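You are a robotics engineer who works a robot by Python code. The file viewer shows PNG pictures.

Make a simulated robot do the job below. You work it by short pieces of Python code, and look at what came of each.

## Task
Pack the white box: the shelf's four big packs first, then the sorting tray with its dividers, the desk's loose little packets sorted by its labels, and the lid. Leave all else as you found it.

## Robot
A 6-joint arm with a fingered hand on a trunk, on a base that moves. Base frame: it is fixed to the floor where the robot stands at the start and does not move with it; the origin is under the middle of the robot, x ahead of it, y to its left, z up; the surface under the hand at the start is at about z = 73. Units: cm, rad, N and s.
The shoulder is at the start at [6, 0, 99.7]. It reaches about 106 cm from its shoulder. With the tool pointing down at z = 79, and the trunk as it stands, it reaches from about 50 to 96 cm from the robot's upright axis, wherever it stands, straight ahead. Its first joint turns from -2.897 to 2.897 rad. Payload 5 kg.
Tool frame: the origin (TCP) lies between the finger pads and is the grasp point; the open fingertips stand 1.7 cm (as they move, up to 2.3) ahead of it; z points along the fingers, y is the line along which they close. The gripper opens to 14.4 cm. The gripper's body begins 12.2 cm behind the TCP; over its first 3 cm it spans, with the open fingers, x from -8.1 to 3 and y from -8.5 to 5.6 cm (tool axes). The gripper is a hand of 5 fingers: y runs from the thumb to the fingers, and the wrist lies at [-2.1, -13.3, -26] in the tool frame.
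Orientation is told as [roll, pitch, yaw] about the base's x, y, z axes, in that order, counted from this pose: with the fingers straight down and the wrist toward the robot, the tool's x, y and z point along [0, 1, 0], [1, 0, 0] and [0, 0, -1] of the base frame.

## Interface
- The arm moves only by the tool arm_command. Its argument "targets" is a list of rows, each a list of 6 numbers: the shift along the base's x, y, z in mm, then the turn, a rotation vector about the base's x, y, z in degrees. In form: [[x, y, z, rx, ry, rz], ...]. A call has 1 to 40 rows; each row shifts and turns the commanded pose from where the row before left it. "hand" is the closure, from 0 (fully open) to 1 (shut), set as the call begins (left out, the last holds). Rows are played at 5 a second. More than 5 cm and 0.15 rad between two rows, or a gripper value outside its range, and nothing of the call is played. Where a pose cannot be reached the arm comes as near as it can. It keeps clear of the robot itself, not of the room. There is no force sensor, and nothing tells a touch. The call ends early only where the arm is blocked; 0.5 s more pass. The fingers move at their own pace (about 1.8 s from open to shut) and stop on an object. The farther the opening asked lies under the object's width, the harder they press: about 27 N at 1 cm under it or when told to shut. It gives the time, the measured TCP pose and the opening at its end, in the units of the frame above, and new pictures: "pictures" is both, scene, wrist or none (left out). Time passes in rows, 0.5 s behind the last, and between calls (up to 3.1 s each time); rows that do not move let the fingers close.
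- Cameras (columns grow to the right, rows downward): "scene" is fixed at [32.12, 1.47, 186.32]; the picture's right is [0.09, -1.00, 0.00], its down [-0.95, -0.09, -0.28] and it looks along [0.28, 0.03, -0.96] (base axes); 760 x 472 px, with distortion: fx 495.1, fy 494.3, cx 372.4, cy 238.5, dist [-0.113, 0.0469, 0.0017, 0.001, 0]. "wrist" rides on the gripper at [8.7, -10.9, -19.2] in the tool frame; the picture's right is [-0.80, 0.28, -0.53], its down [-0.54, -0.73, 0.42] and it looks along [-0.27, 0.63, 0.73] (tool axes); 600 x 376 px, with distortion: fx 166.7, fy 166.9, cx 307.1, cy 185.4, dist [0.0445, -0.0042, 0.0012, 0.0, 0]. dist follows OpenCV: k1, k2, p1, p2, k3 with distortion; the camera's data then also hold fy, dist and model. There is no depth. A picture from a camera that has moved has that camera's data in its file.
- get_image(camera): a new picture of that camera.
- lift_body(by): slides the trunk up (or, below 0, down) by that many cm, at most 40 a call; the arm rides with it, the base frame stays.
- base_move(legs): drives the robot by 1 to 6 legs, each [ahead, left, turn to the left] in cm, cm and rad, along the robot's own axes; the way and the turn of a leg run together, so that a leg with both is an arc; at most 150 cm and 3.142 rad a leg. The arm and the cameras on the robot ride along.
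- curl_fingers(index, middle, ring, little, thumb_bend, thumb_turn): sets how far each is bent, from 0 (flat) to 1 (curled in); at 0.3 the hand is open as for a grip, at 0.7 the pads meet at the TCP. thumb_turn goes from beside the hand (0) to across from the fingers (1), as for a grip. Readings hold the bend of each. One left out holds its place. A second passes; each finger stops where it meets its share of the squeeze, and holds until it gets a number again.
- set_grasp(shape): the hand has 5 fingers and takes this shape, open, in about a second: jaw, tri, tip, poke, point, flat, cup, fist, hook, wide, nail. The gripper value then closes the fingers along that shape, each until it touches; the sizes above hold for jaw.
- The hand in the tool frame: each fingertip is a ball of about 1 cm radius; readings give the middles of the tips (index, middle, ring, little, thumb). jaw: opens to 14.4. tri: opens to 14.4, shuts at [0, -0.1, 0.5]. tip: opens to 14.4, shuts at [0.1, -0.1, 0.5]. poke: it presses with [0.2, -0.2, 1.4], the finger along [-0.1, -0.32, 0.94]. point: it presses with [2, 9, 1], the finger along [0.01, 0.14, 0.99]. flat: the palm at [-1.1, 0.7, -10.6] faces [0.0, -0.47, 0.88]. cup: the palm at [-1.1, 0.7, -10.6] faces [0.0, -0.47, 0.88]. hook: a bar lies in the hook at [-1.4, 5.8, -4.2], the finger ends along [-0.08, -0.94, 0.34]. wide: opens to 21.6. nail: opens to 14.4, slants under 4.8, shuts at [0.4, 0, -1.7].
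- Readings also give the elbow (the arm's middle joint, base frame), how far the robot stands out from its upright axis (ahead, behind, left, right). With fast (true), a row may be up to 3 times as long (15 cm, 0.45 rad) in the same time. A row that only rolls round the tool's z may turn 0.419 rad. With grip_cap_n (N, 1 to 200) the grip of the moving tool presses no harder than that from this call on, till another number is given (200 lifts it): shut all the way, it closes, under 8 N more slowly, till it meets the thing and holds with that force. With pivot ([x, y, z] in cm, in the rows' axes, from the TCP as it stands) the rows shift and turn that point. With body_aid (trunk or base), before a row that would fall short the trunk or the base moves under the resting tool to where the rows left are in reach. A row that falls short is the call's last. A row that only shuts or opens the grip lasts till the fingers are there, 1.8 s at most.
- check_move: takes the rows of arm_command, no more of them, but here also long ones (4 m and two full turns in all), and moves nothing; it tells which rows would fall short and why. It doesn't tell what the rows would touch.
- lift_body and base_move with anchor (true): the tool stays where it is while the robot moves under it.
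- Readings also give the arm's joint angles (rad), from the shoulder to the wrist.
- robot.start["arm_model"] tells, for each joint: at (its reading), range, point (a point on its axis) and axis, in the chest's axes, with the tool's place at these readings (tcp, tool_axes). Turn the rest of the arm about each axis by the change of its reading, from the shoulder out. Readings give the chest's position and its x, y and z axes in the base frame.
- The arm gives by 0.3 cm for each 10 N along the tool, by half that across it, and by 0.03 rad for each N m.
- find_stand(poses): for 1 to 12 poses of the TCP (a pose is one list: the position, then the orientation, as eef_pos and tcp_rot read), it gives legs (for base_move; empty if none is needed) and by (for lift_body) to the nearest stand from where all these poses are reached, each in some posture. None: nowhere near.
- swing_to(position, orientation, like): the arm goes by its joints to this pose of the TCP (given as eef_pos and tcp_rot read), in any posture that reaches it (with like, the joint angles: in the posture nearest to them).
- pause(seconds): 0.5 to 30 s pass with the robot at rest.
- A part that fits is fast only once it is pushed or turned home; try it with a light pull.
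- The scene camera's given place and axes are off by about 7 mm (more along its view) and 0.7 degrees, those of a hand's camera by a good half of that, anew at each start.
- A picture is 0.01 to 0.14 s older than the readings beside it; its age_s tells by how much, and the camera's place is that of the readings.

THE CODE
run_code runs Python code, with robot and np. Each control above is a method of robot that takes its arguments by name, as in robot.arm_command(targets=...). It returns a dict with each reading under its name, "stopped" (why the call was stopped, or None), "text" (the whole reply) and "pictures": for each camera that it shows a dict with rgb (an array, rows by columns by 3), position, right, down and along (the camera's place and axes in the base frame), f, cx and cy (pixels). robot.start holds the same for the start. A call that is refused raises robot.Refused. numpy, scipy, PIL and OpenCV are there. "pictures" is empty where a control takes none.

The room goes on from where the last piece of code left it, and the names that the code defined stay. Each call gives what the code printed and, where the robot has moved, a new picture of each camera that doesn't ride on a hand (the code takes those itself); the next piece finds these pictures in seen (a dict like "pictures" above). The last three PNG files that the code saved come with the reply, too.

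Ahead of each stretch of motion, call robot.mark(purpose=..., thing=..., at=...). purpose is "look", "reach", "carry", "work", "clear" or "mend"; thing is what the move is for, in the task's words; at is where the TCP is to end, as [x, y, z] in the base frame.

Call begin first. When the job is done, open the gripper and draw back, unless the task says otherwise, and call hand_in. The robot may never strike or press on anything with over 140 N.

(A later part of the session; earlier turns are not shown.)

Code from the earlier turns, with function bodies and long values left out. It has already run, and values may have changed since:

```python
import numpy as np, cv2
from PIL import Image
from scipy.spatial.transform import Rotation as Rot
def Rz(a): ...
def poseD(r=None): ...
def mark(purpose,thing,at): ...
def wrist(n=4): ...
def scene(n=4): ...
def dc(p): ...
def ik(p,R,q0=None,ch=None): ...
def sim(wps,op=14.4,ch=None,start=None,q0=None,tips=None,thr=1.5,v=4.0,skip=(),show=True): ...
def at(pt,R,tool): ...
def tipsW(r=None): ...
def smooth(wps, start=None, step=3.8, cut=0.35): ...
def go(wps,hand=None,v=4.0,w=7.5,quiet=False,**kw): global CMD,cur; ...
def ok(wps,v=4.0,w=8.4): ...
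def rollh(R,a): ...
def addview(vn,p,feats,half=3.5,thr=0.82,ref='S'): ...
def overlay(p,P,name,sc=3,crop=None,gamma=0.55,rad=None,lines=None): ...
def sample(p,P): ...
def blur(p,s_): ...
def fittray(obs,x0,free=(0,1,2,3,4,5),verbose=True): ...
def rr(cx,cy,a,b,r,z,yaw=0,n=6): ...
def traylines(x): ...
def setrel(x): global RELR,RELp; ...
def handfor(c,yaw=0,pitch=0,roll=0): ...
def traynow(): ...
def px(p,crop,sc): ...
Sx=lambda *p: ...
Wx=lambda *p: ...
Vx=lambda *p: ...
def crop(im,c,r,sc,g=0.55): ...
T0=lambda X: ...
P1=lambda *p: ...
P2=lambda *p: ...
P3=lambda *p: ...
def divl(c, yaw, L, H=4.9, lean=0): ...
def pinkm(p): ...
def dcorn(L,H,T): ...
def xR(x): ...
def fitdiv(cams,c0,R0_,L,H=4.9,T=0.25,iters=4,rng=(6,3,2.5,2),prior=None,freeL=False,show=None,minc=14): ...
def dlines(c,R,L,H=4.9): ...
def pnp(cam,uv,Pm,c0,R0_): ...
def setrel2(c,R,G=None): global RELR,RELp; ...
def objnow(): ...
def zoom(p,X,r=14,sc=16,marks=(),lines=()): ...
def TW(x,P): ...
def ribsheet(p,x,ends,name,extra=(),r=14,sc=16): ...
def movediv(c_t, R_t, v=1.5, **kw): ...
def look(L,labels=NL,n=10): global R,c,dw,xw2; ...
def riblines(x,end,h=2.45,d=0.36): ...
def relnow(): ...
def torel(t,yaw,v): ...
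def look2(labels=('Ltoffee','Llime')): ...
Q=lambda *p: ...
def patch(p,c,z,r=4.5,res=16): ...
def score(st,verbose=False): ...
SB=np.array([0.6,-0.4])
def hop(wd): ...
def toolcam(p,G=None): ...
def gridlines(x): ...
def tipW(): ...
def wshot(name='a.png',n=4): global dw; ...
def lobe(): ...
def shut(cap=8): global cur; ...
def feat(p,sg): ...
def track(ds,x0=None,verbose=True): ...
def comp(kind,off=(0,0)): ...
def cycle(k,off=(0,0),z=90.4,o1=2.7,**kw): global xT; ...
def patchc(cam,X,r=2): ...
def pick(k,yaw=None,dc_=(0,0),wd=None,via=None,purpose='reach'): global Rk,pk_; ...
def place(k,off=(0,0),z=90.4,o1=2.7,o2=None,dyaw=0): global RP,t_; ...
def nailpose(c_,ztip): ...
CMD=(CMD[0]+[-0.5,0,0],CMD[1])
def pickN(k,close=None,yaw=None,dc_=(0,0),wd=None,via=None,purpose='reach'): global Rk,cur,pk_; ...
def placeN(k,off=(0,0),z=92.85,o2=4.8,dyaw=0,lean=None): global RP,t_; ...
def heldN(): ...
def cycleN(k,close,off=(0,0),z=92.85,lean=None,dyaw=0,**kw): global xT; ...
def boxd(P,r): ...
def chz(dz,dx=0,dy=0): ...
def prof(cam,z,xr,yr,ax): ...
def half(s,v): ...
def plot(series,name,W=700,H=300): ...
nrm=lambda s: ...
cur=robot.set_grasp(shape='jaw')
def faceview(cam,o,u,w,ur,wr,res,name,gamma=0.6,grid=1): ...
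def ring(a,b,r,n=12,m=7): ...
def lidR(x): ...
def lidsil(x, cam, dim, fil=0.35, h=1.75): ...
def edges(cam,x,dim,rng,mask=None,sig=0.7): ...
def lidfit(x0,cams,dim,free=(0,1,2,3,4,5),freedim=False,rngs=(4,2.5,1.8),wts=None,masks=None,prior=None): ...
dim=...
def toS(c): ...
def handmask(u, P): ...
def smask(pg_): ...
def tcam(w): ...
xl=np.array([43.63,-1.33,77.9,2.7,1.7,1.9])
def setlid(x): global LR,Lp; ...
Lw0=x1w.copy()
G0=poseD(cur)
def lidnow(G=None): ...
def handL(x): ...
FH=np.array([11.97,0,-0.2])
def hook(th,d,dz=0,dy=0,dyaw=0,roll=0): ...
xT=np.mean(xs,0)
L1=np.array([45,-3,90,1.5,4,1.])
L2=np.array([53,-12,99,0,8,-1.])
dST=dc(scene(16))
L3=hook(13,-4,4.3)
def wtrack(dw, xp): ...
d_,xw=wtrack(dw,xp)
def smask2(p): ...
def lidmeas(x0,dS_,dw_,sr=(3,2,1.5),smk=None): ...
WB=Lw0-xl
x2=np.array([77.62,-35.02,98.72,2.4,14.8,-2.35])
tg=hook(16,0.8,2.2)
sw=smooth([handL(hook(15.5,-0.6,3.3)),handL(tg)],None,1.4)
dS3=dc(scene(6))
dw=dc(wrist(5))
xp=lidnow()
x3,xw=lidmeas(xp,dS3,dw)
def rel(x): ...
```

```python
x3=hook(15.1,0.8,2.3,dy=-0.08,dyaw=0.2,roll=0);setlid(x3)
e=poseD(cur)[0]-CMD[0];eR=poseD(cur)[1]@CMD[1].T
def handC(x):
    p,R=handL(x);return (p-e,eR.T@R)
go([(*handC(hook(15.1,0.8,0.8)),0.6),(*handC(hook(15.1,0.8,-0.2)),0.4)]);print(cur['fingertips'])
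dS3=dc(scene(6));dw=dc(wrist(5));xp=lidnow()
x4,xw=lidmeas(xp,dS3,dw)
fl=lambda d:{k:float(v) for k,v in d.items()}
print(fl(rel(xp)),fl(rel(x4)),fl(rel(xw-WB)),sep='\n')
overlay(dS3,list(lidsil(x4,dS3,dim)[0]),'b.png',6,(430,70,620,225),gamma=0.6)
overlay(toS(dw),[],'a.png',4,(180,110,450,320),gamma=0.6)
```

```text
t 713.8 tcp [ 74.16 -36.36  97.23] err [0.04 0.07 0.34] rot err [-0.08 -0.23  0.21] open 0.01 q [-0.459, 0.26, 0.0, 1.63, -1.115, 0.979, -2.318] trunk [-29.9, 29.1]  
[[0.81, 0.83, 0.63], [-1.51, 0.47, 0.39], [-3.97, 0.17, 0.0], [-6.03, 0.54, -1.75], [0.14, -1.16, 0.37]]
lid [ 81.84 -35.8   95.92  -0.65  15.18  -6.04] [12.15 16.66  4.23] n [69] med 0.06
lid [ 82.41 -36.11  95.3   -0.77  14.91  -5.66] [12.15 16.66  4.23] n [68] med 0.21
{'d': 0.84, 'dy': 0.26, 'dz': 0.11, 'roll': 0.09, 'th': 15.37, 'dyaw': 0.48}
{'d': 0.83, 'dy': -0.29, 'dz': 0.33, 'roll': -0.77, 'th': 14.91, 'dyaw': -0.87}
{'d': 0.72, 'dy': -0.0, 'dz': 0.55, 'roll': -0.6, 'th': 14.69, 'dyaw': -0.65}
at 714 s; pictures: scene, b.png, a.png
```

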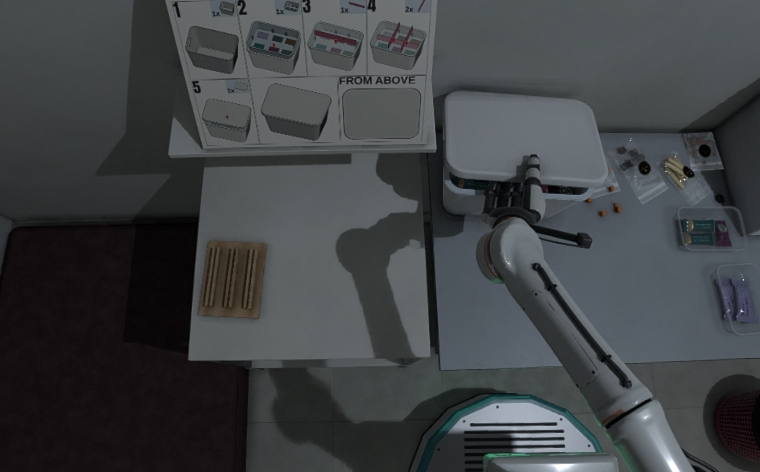

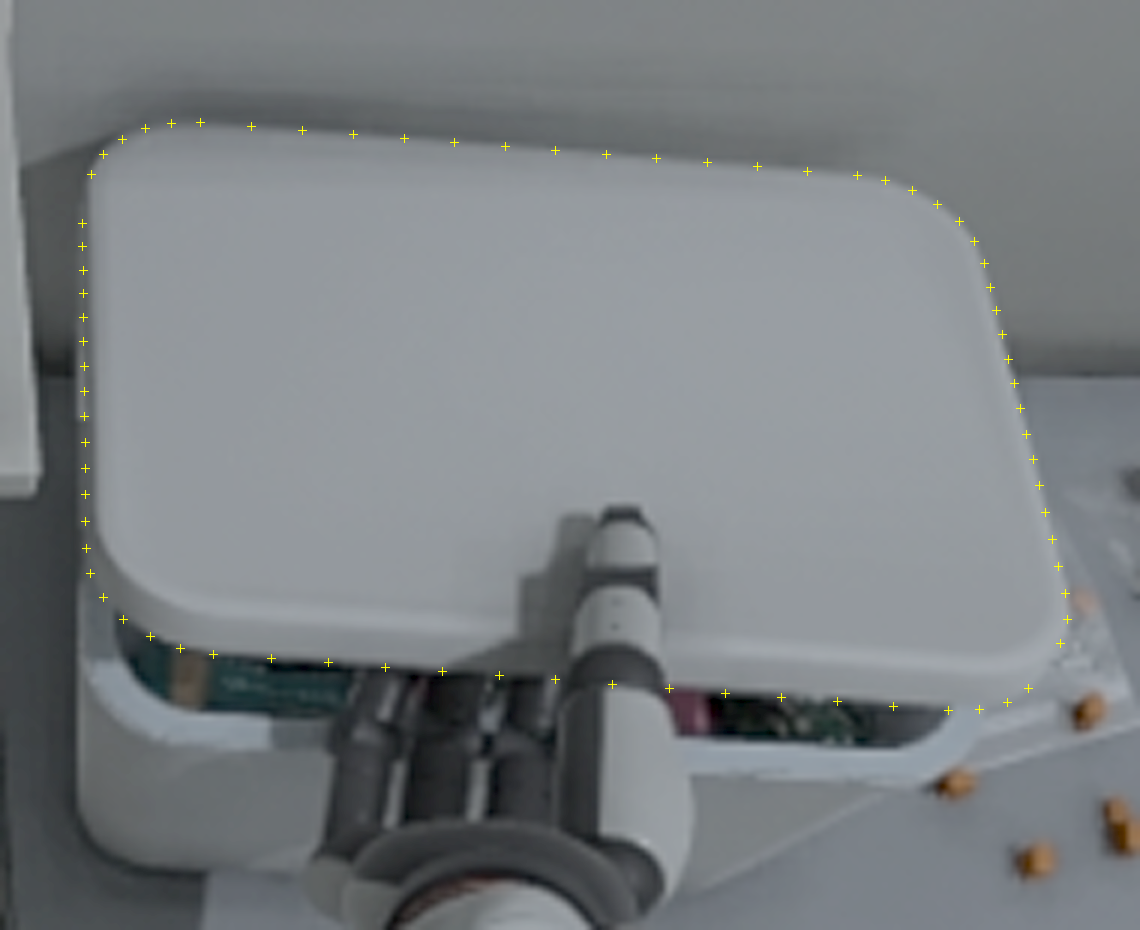

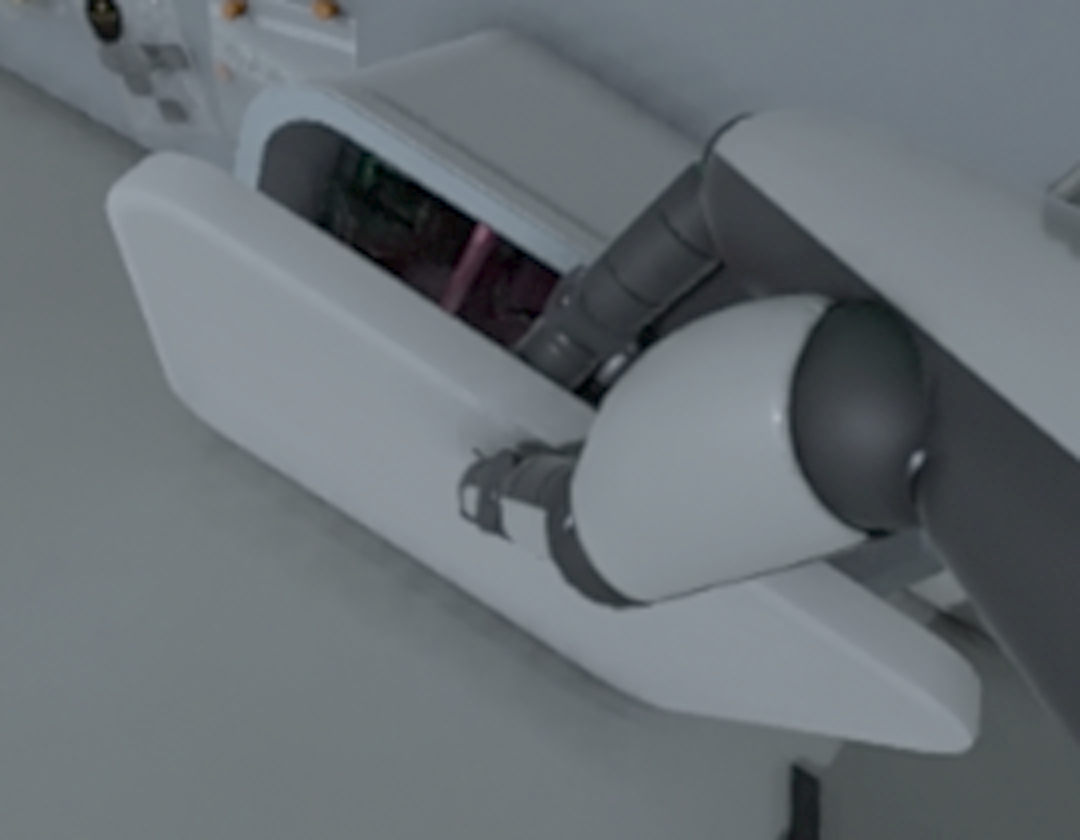

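```python
x4=hook(14.8,0.78,0.42,dy=-0.12,dyaw=-0.7,roll=-0.6);setlid(x4)
p,R=poseD(cur)
ax=Rz(xT[5])@[0,1,0];fw=Rz(xT[5])@[1,0,0]
rot=lambda a,deg:Rot.from_rotvec(np.array(a,float)*deg,degrees=True).as_matrix()
R1=rot(ax,4.5)@rot([0,0,1],0.4)@rot(fw,0.4)@CMD[1];p1=np.r_[(CMD[0]-0.1*fw-0.12*ax)[:2],97.6]
go([(p1,R1,0.3)],w=1.6);print(cur['fingertips'])
def look(n=5):
    global dS3,dw,x4,xw
    dS3=dc(scene(n));dw=dc(wrist(n));xp=lidnow()
    x4,xw=lidmeas(xp,dS3,dw)
    print(fl(rel(xp)),fl(rel(x4)),fl(rel(xw-WB)),sep='\n')
    overlay(dS3,list(lidsil(x4,dS3,dim)[0]),'b.png',6,(430,70,620,225),gamma=0.6)
    overlay(toS(dw),[],'a.png',4,(180,110,450,320),gamma=0.6)
look()
```

```text
t 716.0 tcp [ 74.06 -36.56  97.46] err [ 0.05 -0.02 -0.14] rot err [-0.29 -0.45 -0.11] open 0.01 q [-0.445, 0.272, 0.0, 1.564, -1.018, 1.058, -2.478] trunk [-29.9, 29.1]  
[[0.81, 0.83, 0.63], [-1.54, 0.62, 0.41], [-3.97, 0.17, 0.0], [-6.03, 0.54, -1.75], [-0.01, -1.21, 0.31]]
lid [ 81.64 -35.83  95.83  -0.76  17.31  -5.34] [12.15 16.66  4.23] n [67] med 0.08
lid [ 82.26 -36.08  95.18  -0.87  17.1   -5.03] [12.15 16.66  4.23] n [67] med 0.18
{'d': 0.26, 'dy': -0.28, 'dz': -0.84, 'roll': -0.42, 'th': 19.07, 'dyaw': -0.59}
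{'d': 0.54, 'dy': -0.15, 'dz': -0.23, 'roll': -0.87, 'th': 17.1, 'dyaw': -0.25}
{'d': 0.39, 'dy': 0.09, 'dz': 0.04, 'roll': -0.71, 'th': 16.82, 'dyaw': 0.05}
at 716 s; pictures: scene, b.png, a.png
```

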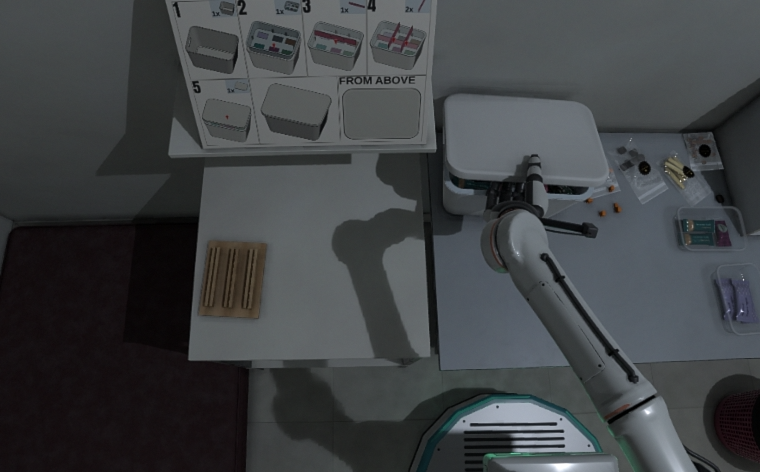

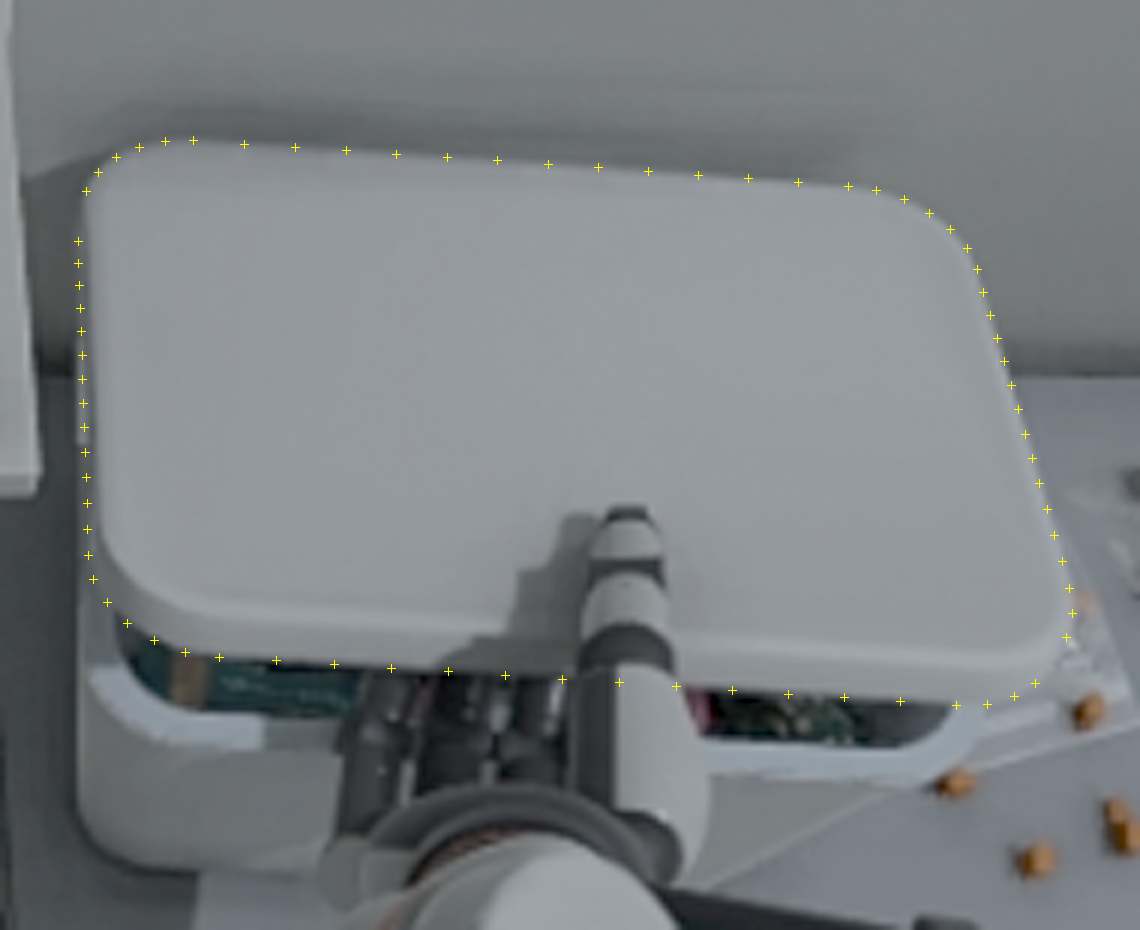

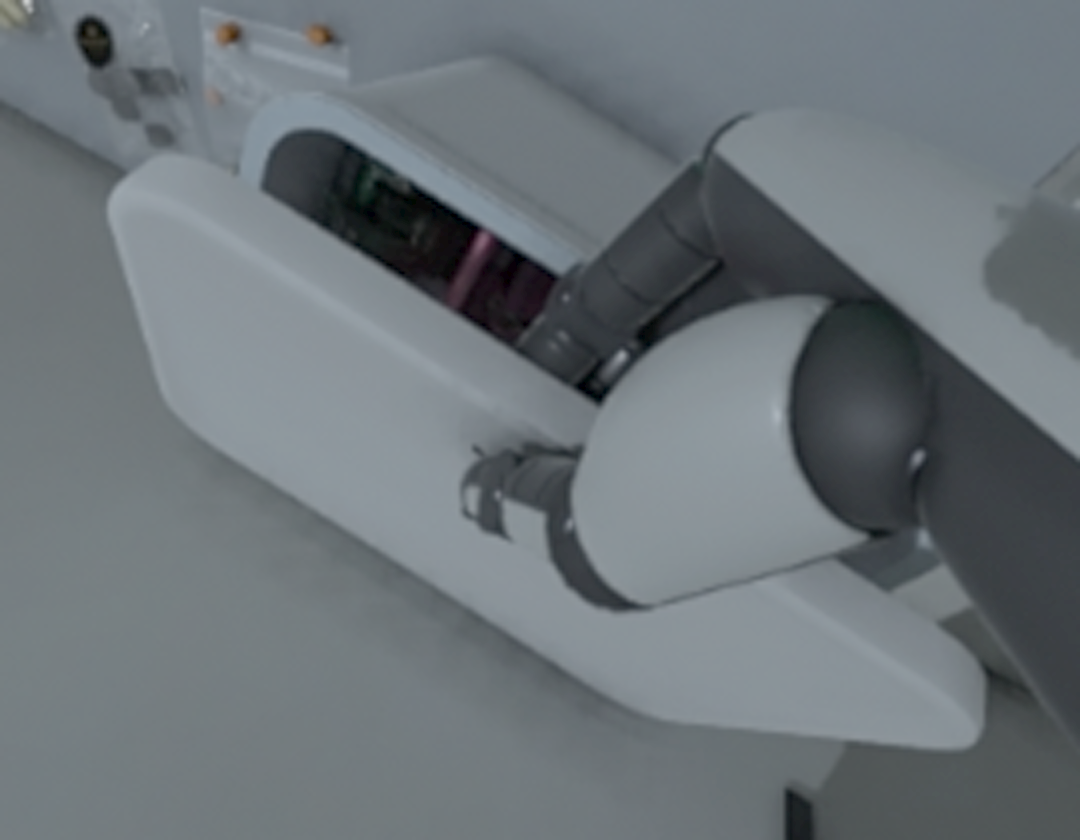

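```python
p,R=CMD;print('pitch',np.degrees(np.arcsin(-R[2,2])).round(1))
def UW(P):
    v=(np.atleast_2d(P)-np.r_[xT[:2]+SB,91.7])@Rz(xT[5]);v[:,0]+=11.9;return v.round(2)
print(UW(tipsW()))
for dp in (8,12,15,18):
  for dyw in (0,-5):
    R2=rot(ax,dp)@R;R2=rot([0,0,1],dyw)@R2
    print(dp,dyw,[ik(p+d_,R2)[0].round(2) for d_ in ([0,0,0.5],[-5,0,-1.5])])
R2=rot(ax,15)@R
for op in (0,3,4.5,7):
    y=op/2+1.0 if op else 0.6
    T=np.array([[0.9,y,0.6],[-1.6,y,0.55],[-3.9,y+.1,0],[-6,y+.4,-1.7]]);print(op,UW(T@R2.T+p).tolist())
```

```text
pitch 10.9
[[ 4.49 -1.95  4.99]
 [ 4.72  0.4   4.8 ]
 [ 4.84  2.91  4.86]
 [ 3.42  5.2   4.44]
 [ 4.76 -0.79  6.87]]
8 0 [array([-0.42,  0.33,  0.  ,  1.4 , -0.9 ,  1.26, -2.75]), array([-0.45,  0.2 ,  0.  ,  1.61, -0.92,  1.19, -2.64])]
8 -5 [array([-0.44,  0.38,  0.  ,  1.33, -0.95,  1.35, -2.7 ]), array([-0.47,  0.25,  0.  ,  1.56, -0.96,  1.27, -2.58])]
12 0 [array([-0.41,  0.37,  0.  ,  1.31, -0.87,  1.37, -2.87]), array([-0.44,  0.23,  0.  ,  1.54, -0.88,  1.28, -2.75])]
12 -5 [array([-0.42,  0.42,  0.  ,  1.25, -0.93,  1.45, -2.81]), array([-0.46,  0.28,  0.  ,  1.48, -0.92,  1.36, -2.69])]
15 0 [array([-0.4 ,  0.4 ,  0.  ,  1.24, -0.86,  1.45, -2.95]), array([-0.43,  0.26,  0.  ,  1.48, -0.86,  1.36, -2.83])]
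15 -5 [array([-0.41,  0.45,  0.  ,  1.18, -0.92,  1.53, -2.89]), array([-0.45,  0.3 ,  0.  ,  1.43, -0.9 ,  1.43, -2.77])]
18 0 [array([-0.39,  0.43,  0.  ,  1.19, -0.86,  1.52, -3.  ]), array([-0.42,  0.29,  0.  ,  1.42, -0.84,  1.44, -2.91])]
18 -5 [array([-0.4 ,  0.49,  0.  ,  1.1 , -0.91,  1.62, -2.98]), array([-0.43,  0.33,  0.  ,  1.37, -0.88,  1.51, -2.85])]
0 [[4.3, -1.98, 5.31], [4.54, 0.45, 4.79], [4.27, 2.78, 4.43], [2.87, 5.11, 4.44]]
3 [[3.42, -2.25, 3.65], [3.66, 0.18, 3.12], [3.39, 2.51, 2.77], [1.99, 4.84, 2.78]]
4.5 [[3.07, -2.36, 2.99], [3.31, 0.07, 2.47], [3.04, 2.4, 2.11], [1.64, 4.73, 2.13]]
7 [[2.5, -2.54, 1.9], [2.73, -0.11, 1.37], [2.46, 2.22, 1.02], [1.07, 4.55, 1.03]]
at 716 s; pictures: none, as the robot has not moved
```

```python
def tipsO(op):
    y=op/2+1.0;return np.array([[0.9,y,0.6],[-1.6,y+.05,0.55],[-3.9,y+.2,0],[-6,y+.45,-1.7]])
for dp,dr,dyw in ((9,0,0),(9,4,0),(9,7,0),(9,4,4),(9,-4,0),(6,5,0)):
    R2=rot([0,0,1],dyw)@rot(fw,dr)@rot(ax,dp)@R
    print(dp,dr,dyw,ik(p+[0,0,0.7],R2)[0].round(2),ik(p+[-5,0,-1.5],R2)[0].round(2)[6],UW(tipsO(6)@R2.T+p).tolist())
```

```text
9 0 0 [-0.41  0.34  0.    1.37 -0.89  1.29 -2.79] -2.67 [[3.11, -2.47, 2.21], [3.38, -0.04, 1.66], [3.13, 2.28, 1.24], [1.76, 4.61, 1.15]]
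9 4 0 [-0.39  0.32  0.    1.38 -0.81  1.25 -2.79] -2.68 [[3.11, -2.21, 2.11], [3.38, 0.25, 1.73], [3.13, 2.59, 1.47], [1.76, 4.93, 1.55]]
9 7 0 [-0.37  0.3   0.    1.4  -0.75  1.21 -2.8 ] -2.69 [[3.11, -2.01, 2.05], [3.38, 0.47, 1.8], [3.13, 2.82, 1.66], [1.76, 5.15, 1.86]]
9 4 4 [-0.37  0.29  0.    1.43 -0.76  1.19 -2.86] -2.75 [[3.2, -2.28, 2.11], [3.3, 0.19, 1.73], [2.89, 2.51, 1.47], [1.36, 4.75, 1.55]]
9 -4 0 [-0.44  0.36  0.    1.36 -0.97  1.34 -2.79] -2.67 [[3.11, -2.72, 2.33], [3.38, -0.34, 1.62], [3.13, 1.94, 1.03], [1.76, 4.27, 0.78]]
6 5 0 [-0.4   0.29  0.    1.45 -0.82  1.16 -2.71] -2.59 [[3.3, -2.14, 2.04], [3.6, 0.33, 1.72], [3.38, 2.67, 1.49], [2.01, 5.02, 1.53]]
at 716 s; pictures: none, as the robot has not moved
```

```python
R2=rot(fw,7)@rot(ax,9)@R;Rm_=rot(fw,3)@rot(ax,4)@R
go([(p+[0,0,1.0],Rm_,1.2),(p+[0,0,0.7]-0.4*fw,R2,0.3)],w=5,hand=hop(6.0))
print(cur['fingertips']);print(UW(tipsW()))
def lidhinge(th,smk=None):
    global dS3,dw,x4,xw
    dS3=dc(scene(5));dw=dc(wrist(5));best=None
    xw,_=lidfit(hook(th,0.3,0)+WB,[toS(dw)],dim,masks=[handmask2],rngs=(6,4,2.5,1.8))
    pr=lambda x:[3*(x[3]-xw[3]+WB[3]),3*(x[4]-xw[4]+WB[4]),6*(rel(x)['dz'] if False else ((x[:3]+lidR(x)@FH)[2]-91.6))]
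    x4,_=lidfit(hook(xw[4]-WB[4],0.3,0),[dS3],dim,masks=[smask2(poseD(cur)[0])],rngs=(3,2,1.5),prior=pr)
    print(fl(rel(x4)),fl(rel(xw-WB)),sep='\n')
    overlay(dS3,list(lidsil(x4,dS3,dim)[0]),'b.png',6,(430,70,620,225),gamma=0.6)
    overlay(toS(dw),list(lidsil(xw,toS(dw),dim)[0]),'a.png',4,(180,110,450,320),gamma=0.6)
def handmask2(u,P):
    return not cv2.pointPolygonTest(np.array([[282,245],[300,185],[345,130],[375,120],[600,190],[600,376],[440,300],[405,256],[372,275],[330,290],[285,275]],np.float32),(float(u[0]),float(u[1])),False)>0 and 2<u[0]<598 and 2<u[1]<374
lidhinge(11)
```

```text
t 721.1 tcp [ 73.65 -36.48  98.3 ] err [ 0.04  0.03 -0.  ] rot err [-0.47 -0.46 -0.02] open 5.99 q [-0.384, 0.288, 0.0, 1.424, -0.761, 1.197, -2.772] trunk [-29.9, 29.1]  
[[0.81, 4.09, 0.43], [-1.54, 3.94, 0.5], [-3.98, 4.08, 0.11], [-6.03, 4.99, -1.82], [0.0, -4.05, 0.41]]
[[ 2.6  -1.89  2.71]
 [ 3.04  0.42  2.61]
 [ 2.96  2.88  2.39]
 [ 1.14  5.18  2.03]
 [ 5.63 -0.78 10.23]]
lid [ 80.63 -35.77  95.24  -1.4   11.94  -4.52] [12.15 16.66  4.23] n [50] med 0.24
lid [ 81.68 -36.02  94.33  -1.11  12.06  -5.06] [12.15 16.66  4.23] n [66] med 0.24
{'d': 0.24, 'dy': -0.15, 'dz': -0.06, 'roll': -1.11, 'th': 12.06, 'dyaw': -0.28}
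{'d': -0.33, 'dy': 0.23, 'dz': 0.53, 'roll': -1.35, 'th': 11.45, 'dyaw': 0.87}
at 721 s; pictures: scene, b.png, a.png
```

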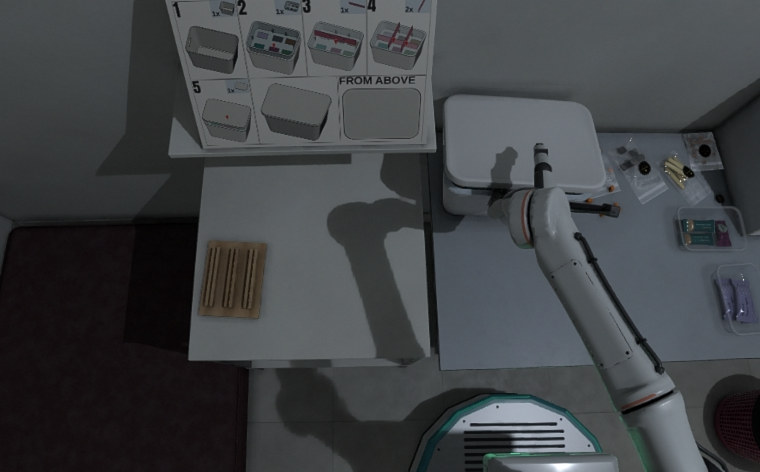

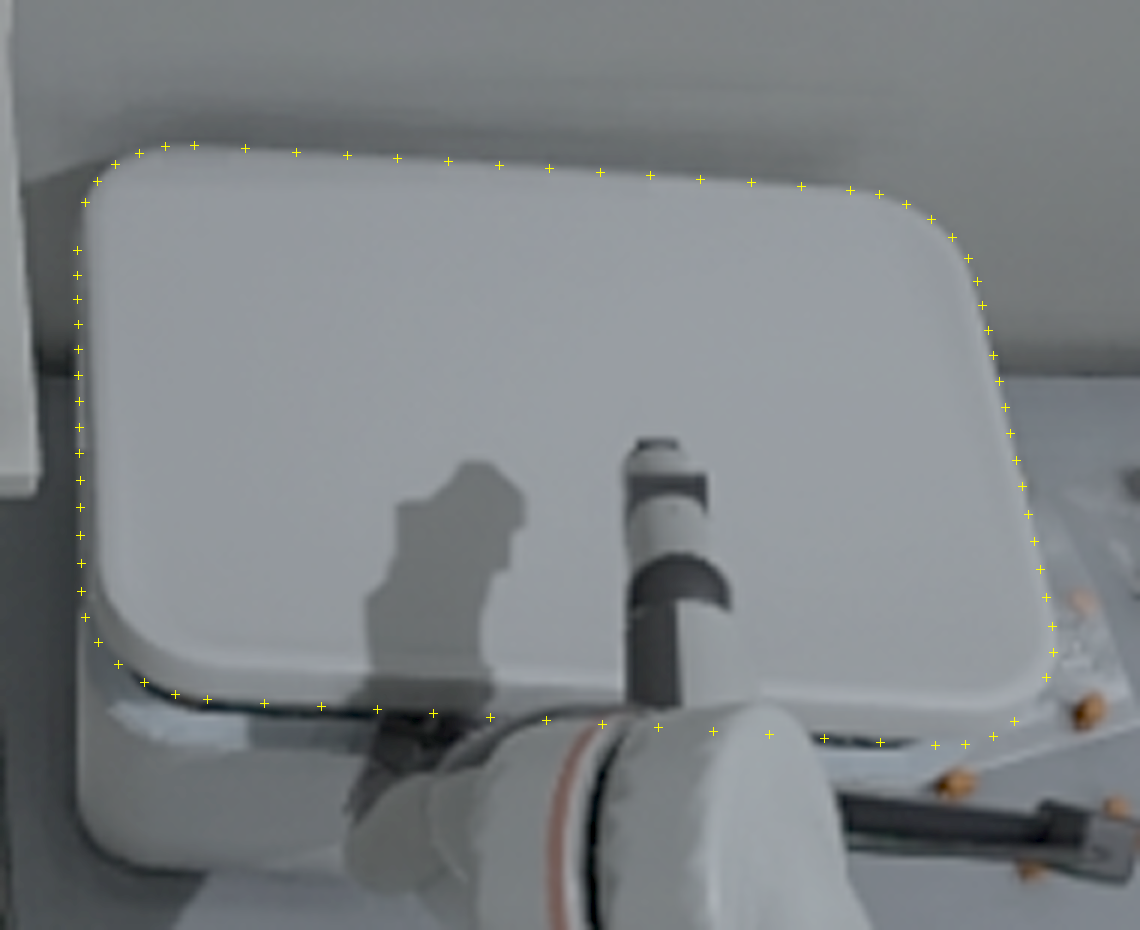

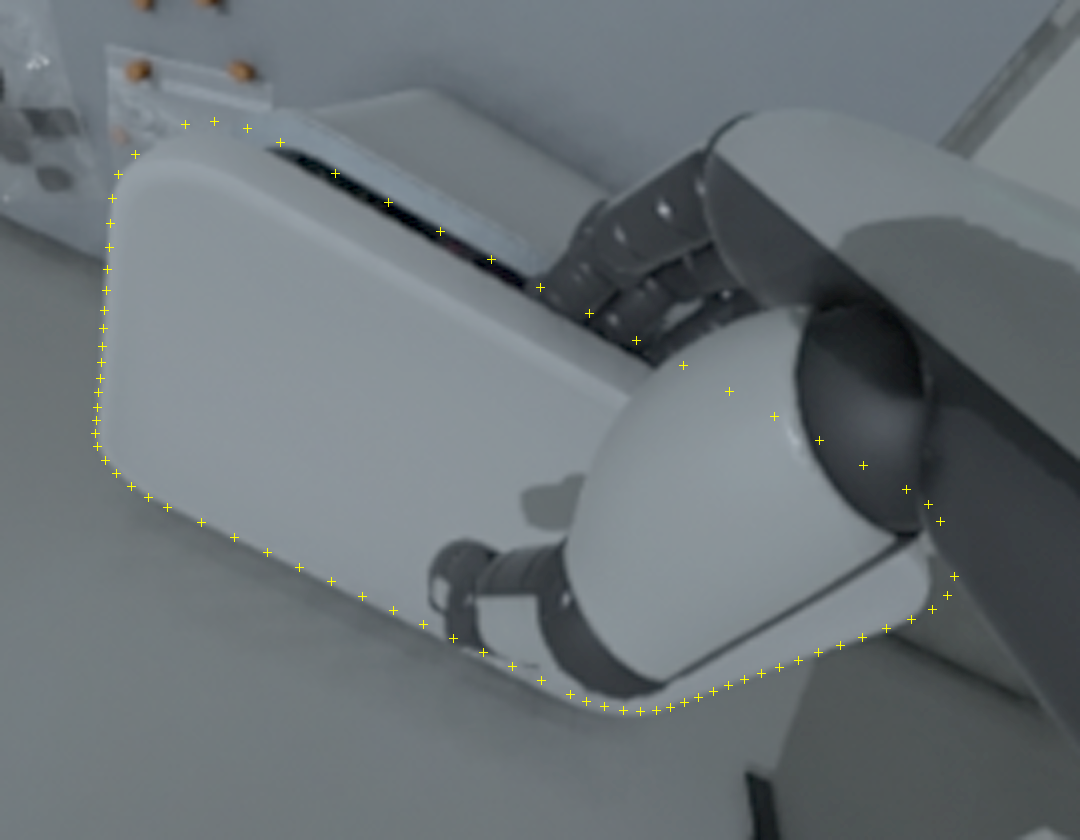

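```python
p,R=CMD;t0=np.array([3.04,2.61])
P=lambda u,w:p+fw*(u-t0[0])+[0,0,w-t0[1]]
mark('clear','lid',P(-5,0))
go([(P(1.5,2.15),R,0.55),(P(0,1.6),R,0.5),(P(-0.7,1.25),R,0.3),(P(-1.7,0.4),R,0.35),(P(-4.5,0),R,1.0)])
print(UW(tipsW()))
dS4=dc(scene(8));dw=dc(wrist(6))
overlay(dS4,[],'b.png',6,(430,70,620,225),gamma=0.6)
overlay(toS(dw),[],'a.png',4,(180,110,450,320),gamma=0.6)
```

```text
t 725.1 tcp [ 66.13 -35.81  95.51] err [ 0.04  0.07 -0.18] rot err [-0.47 -0.57  0.21] open 6.02 q [-0.447, 0.103, 0.0, 1.723, -0.791, 1.105, -2.613] trunk [-29.9, 29.1]  
[[-4.88 -1.89 -0.  ]
 [-4.51  0.46 -0.18]
 [-4.59  2.93 -0.4 ]
 [-6.13  5.23 -0.21]
 [-1.93 -0.73  7.44]]
at 725 s; pictures: scene, b.png, a.png
```

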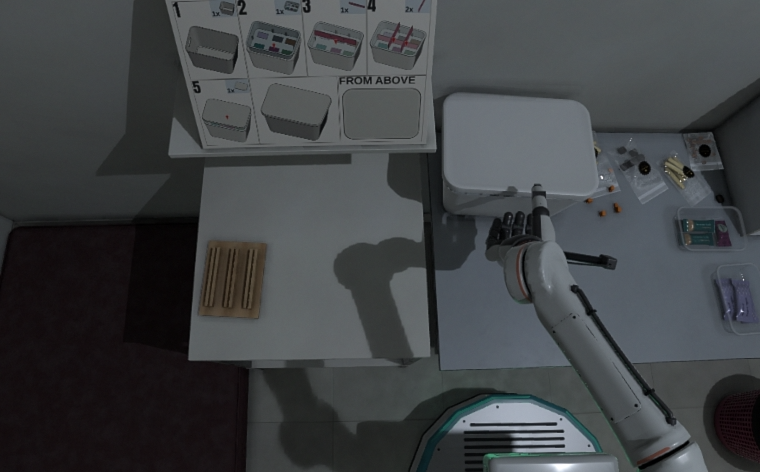

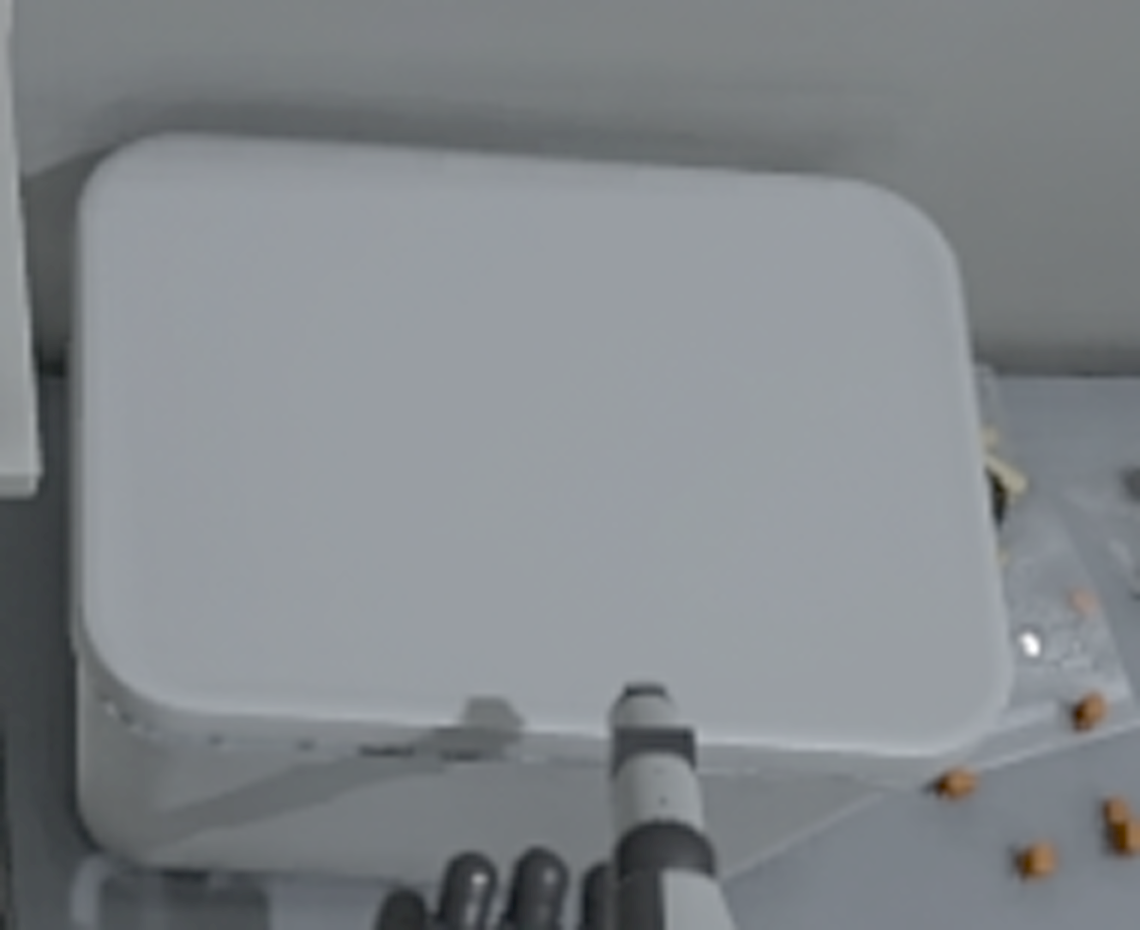

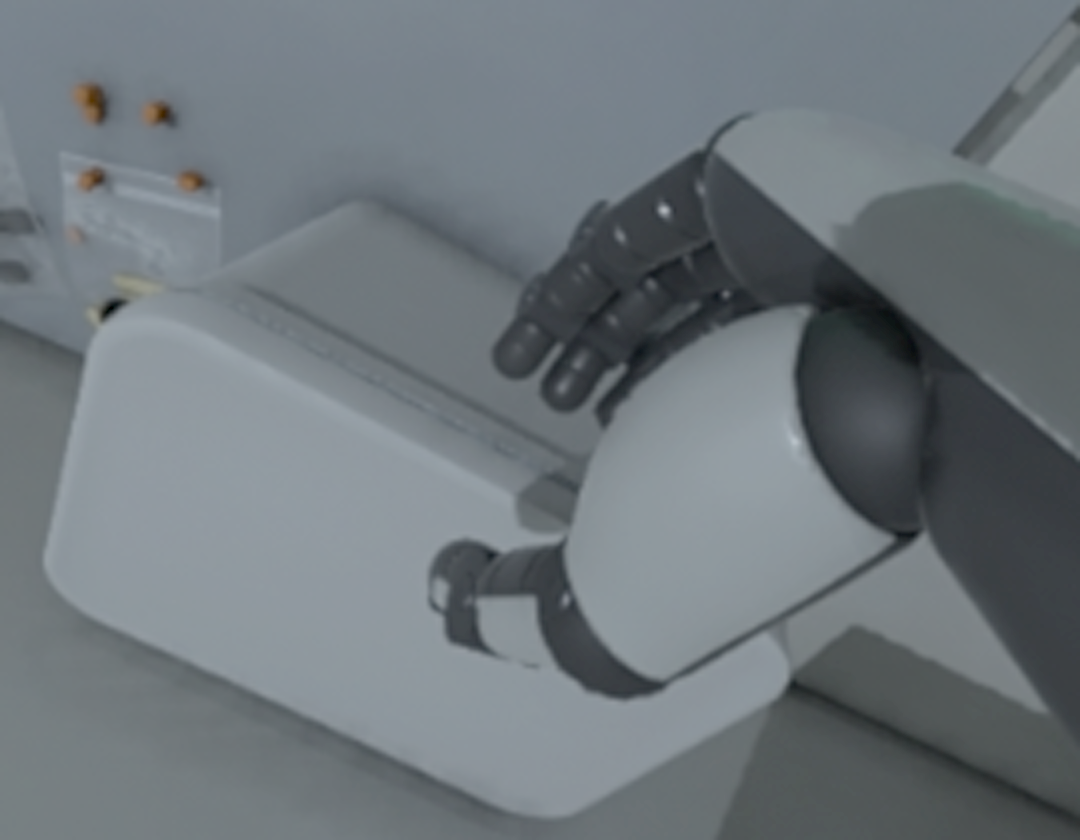

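```python
dS4=dc(scene(12));dw=dc(wrist(10))
o=np.r_[xT[:2]+SB,0]-11.9*fw
a=faceview(dw,o,-ax,[0,0,1],(-19,19),(86,97),34,None,1.0)
b=faceview(dS4,np.r_[xT[:2],0]-11.9*fw,-ax,[0,0,1],(-19,19),(86,97),34,None,1.0)
c=faceview(dST,np.r_[xT[:2],0]-11.9*fw,-ax,[0,0,1],(-19,19),(86,97),34,None,1.0)
Image.fromarray(np.vstack([a,b,c])).save('a.png')
# far edge and right edge silhouettes only (scene)
for th,dz in ((0,0),(3.7,0),(2,0.7),(0,1.5)):
    x0=hook(th,0.2,dz);Q=lambda P:(P-np.r_[xT[:2],0])@Rz(xT[5])
    x,_=lidfit(x0,[dS4],dim,free=(0,1,5),masks=[lambda u,P:Q(P)[0]>-8 and (Q(P)[1]<13 or Q(P)[0]>9)],rngs=(4,2.5,1.8));print(th,dz,fl(rel(x)))
overlay(dS4,[],'b.png',6,(430,70,620,225),gamma=0.6,lines=[np.vstack([lidsil(hook(0,0.07,0),dS4,dim)[0],lidsil(hook(0,0.07,0),dS4,dim)[0][:1]])])
```

```text
lid [ 81.78 -36.21  91.9    0.     0.    -3.93] [12.15 16.66  4.23] n [38] med 0.27
0 0 {'d': 0.67, 'dy': -0.09, 'dz': 0.0, 'roll': 0.0, 'th': 0.0, 'dyaw': 0.86}
lid [ 81.83 -35.93  92.67   0.     3.7   -4.23] [12.15 16.66  4.23] n [38] med 0.08
3.7 0 {'d': 0.66, 'dy': 0.13, 'dz': 0.0, 'roll': 0.0, 'th': 3.7, 'dyaw': 0.56}
lid [ 81.33 -35.71  93.02   0.     2.    -3.93] [12.15 16.66  4.23] n [37] med 0.14
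2 0.7 {'d': 0.17, 'dy': 0.37, 'dz': 0.7, 'roll': 0.0, 'th': 2.0, 'dyaw': 0.86}
lid [ 80.78 -35.46  93.4    0.     0.    -3.82] [12.15 16.66  4.23] n [36] med 0.25
0 1.5 {'d': -0.39, 'dy': 0.6, 'dz': 1.5, 'roll': 0.0, 'th': 0.0, 'dyaw': 0.97}
at 728 s; pictures: a.png, b.png
```

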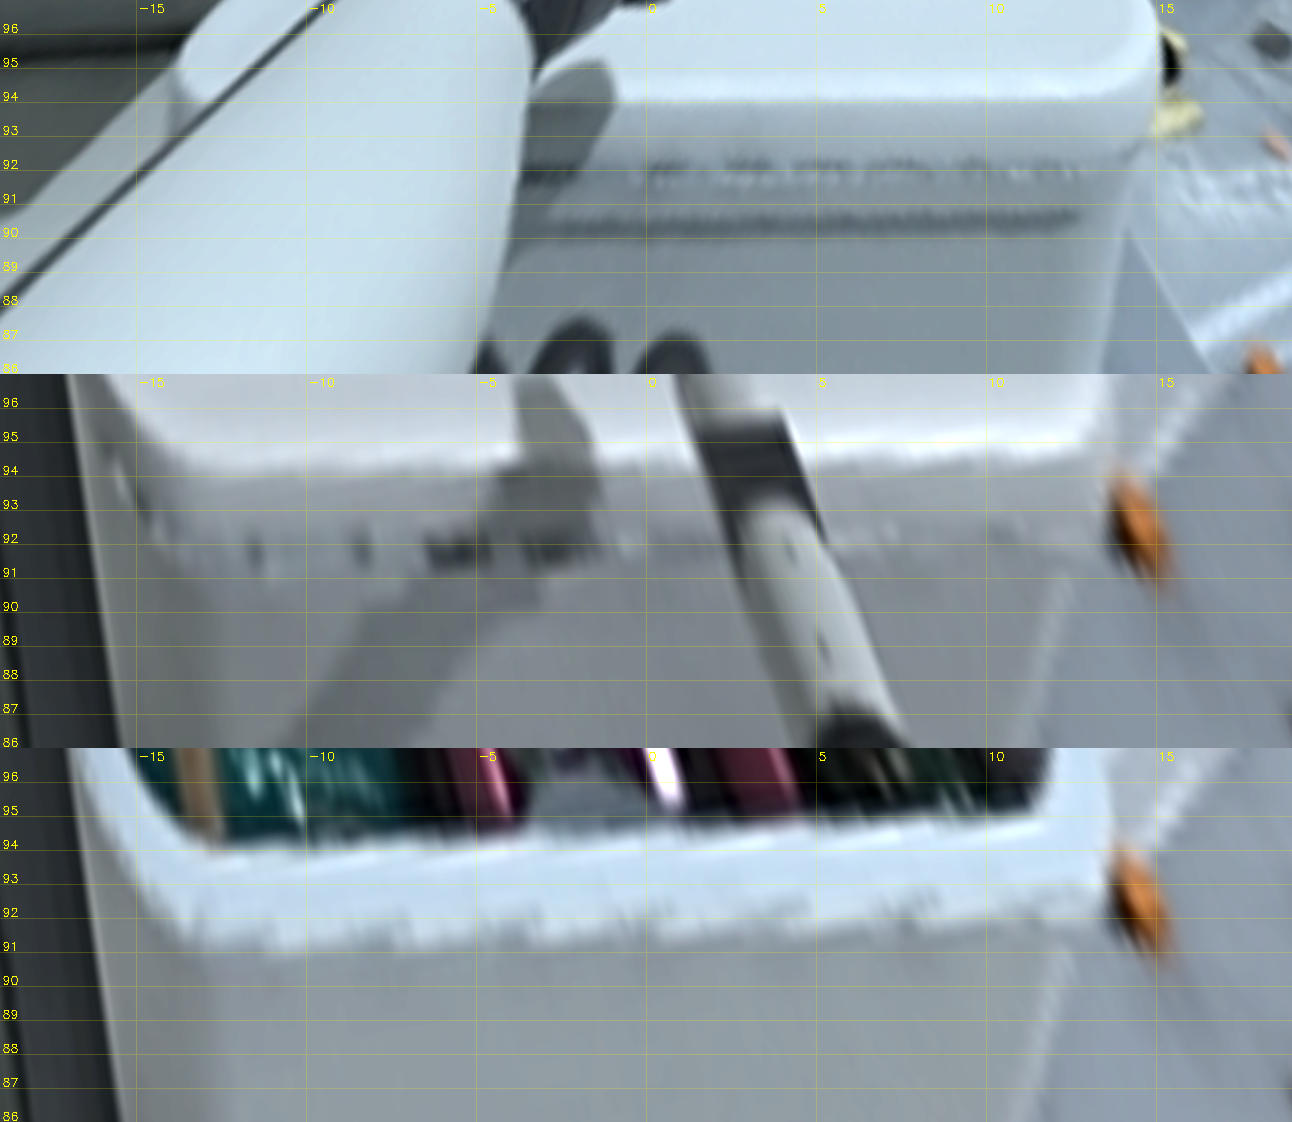

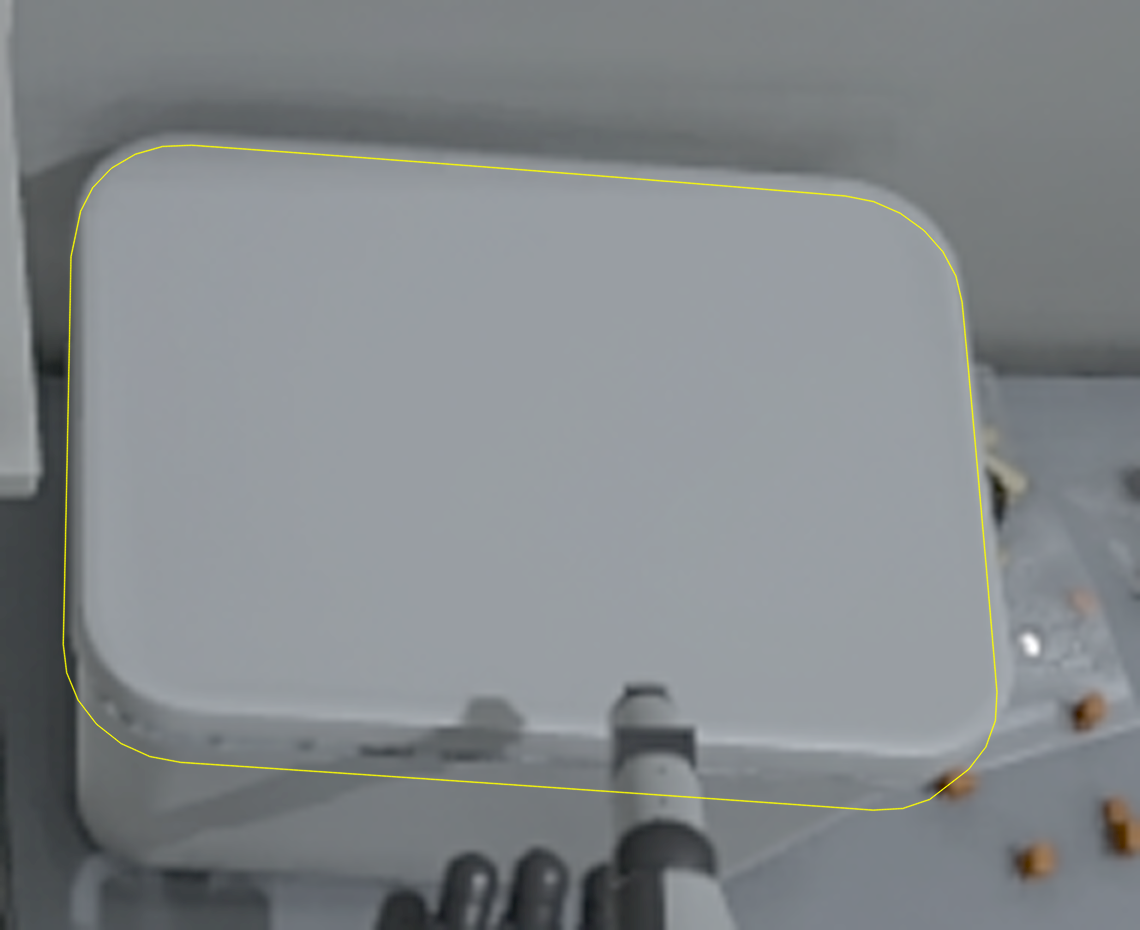

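```python
p,R=CMD
TT=np.array([0,-8.3,0.3])
def BW(u,v,w): return np.r_[xT[:2]+SB,91.7]+Rz(xT[5])@[u-11.9,v,w]
h1=at(BW(3.4,0,4.2),R,TT)[0];print(h1)
T=np.array([[0.9,8.2,0.5],[-1.6,8.2,0.6],[-3.9,8.3,0],[-6.1,8,-2.7],TT]);print(UW(T@R.T+h1))
mark('reach','lid',h1+[0,0,-2])
w_=[(p+[0.3,0,-2.5],R),(h1+[0,0,1.5],R),(h1,R)];sim(w_,skip=('lid',),thr=2)
sw=smooth(w_,None,1.5);assert ok(sw)
go(sw,hand=0.0);print(cur['fingertips']);print(UW(tipsW()))
dw=dc(wrist(4));overlay(toS(dw),[],'a.png',4,(160,130,430,370),gamma=0.6)
```

```text
[ 70.   -35.51  88.3 ]
[[ -2.62  -1.43 -11.13]
 [ -2.19   1.02 -11.38]
 [ -2.46   3.38 -11.45]
 [ -4.54   5.99 -10.39]
 [  3.4   -0.     4.2 ]]
0 [ 66.4  -35.88  93.19] err 0.0 dq 0.05 min|q6| 1.06 [-0.44  0.13  0.    1.75 -0.77  1.06 -2.58] {}
1 [ 70.   -35.51  89.8 ] err 0.0 dq 0.06 min|q6| 0.99 [-0.42  0.25  0.    1.68 -0.77  0.99 -2.55] {'box': (0.4, 'tip1')}
2 [ 70.   -35.51  88.3 ] err 0.0 dq 0.04 min|q6| 0.95 [-0.42  0.26  0.    1.71 -0.77  0.95 -2.52] {'box': (0.4, 'tip1')}
t 730.0 tcp [ 69.99 -35.59  88.25] err [-0.01 -0.08 -0.05] rot err [-0.24 -0.57 -0.3 ] open 13.67 q [-0.421, 0.255, 0.0, 1.717, -0.789, 0.941, -2.492] trunk [-29.9, 29.1]  
[[0.94, 8.07, 0.4], [-1.57, 8.2, 0.69], [-3.87, 8.28, 0.06], [-6.13, 8.08, -2.68], [0.02, -8.37, 0.32]]
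[[ -2.59  -1.54 -11.03]
 [ -2.02   0.88 -11.48]
 [ -2.3    3.25 -11.54]
 [ -4.44   5.93 -10.59]
 [  3.36  -0.09   4.25]]
at 730 s; pictures: scene, a.png
```

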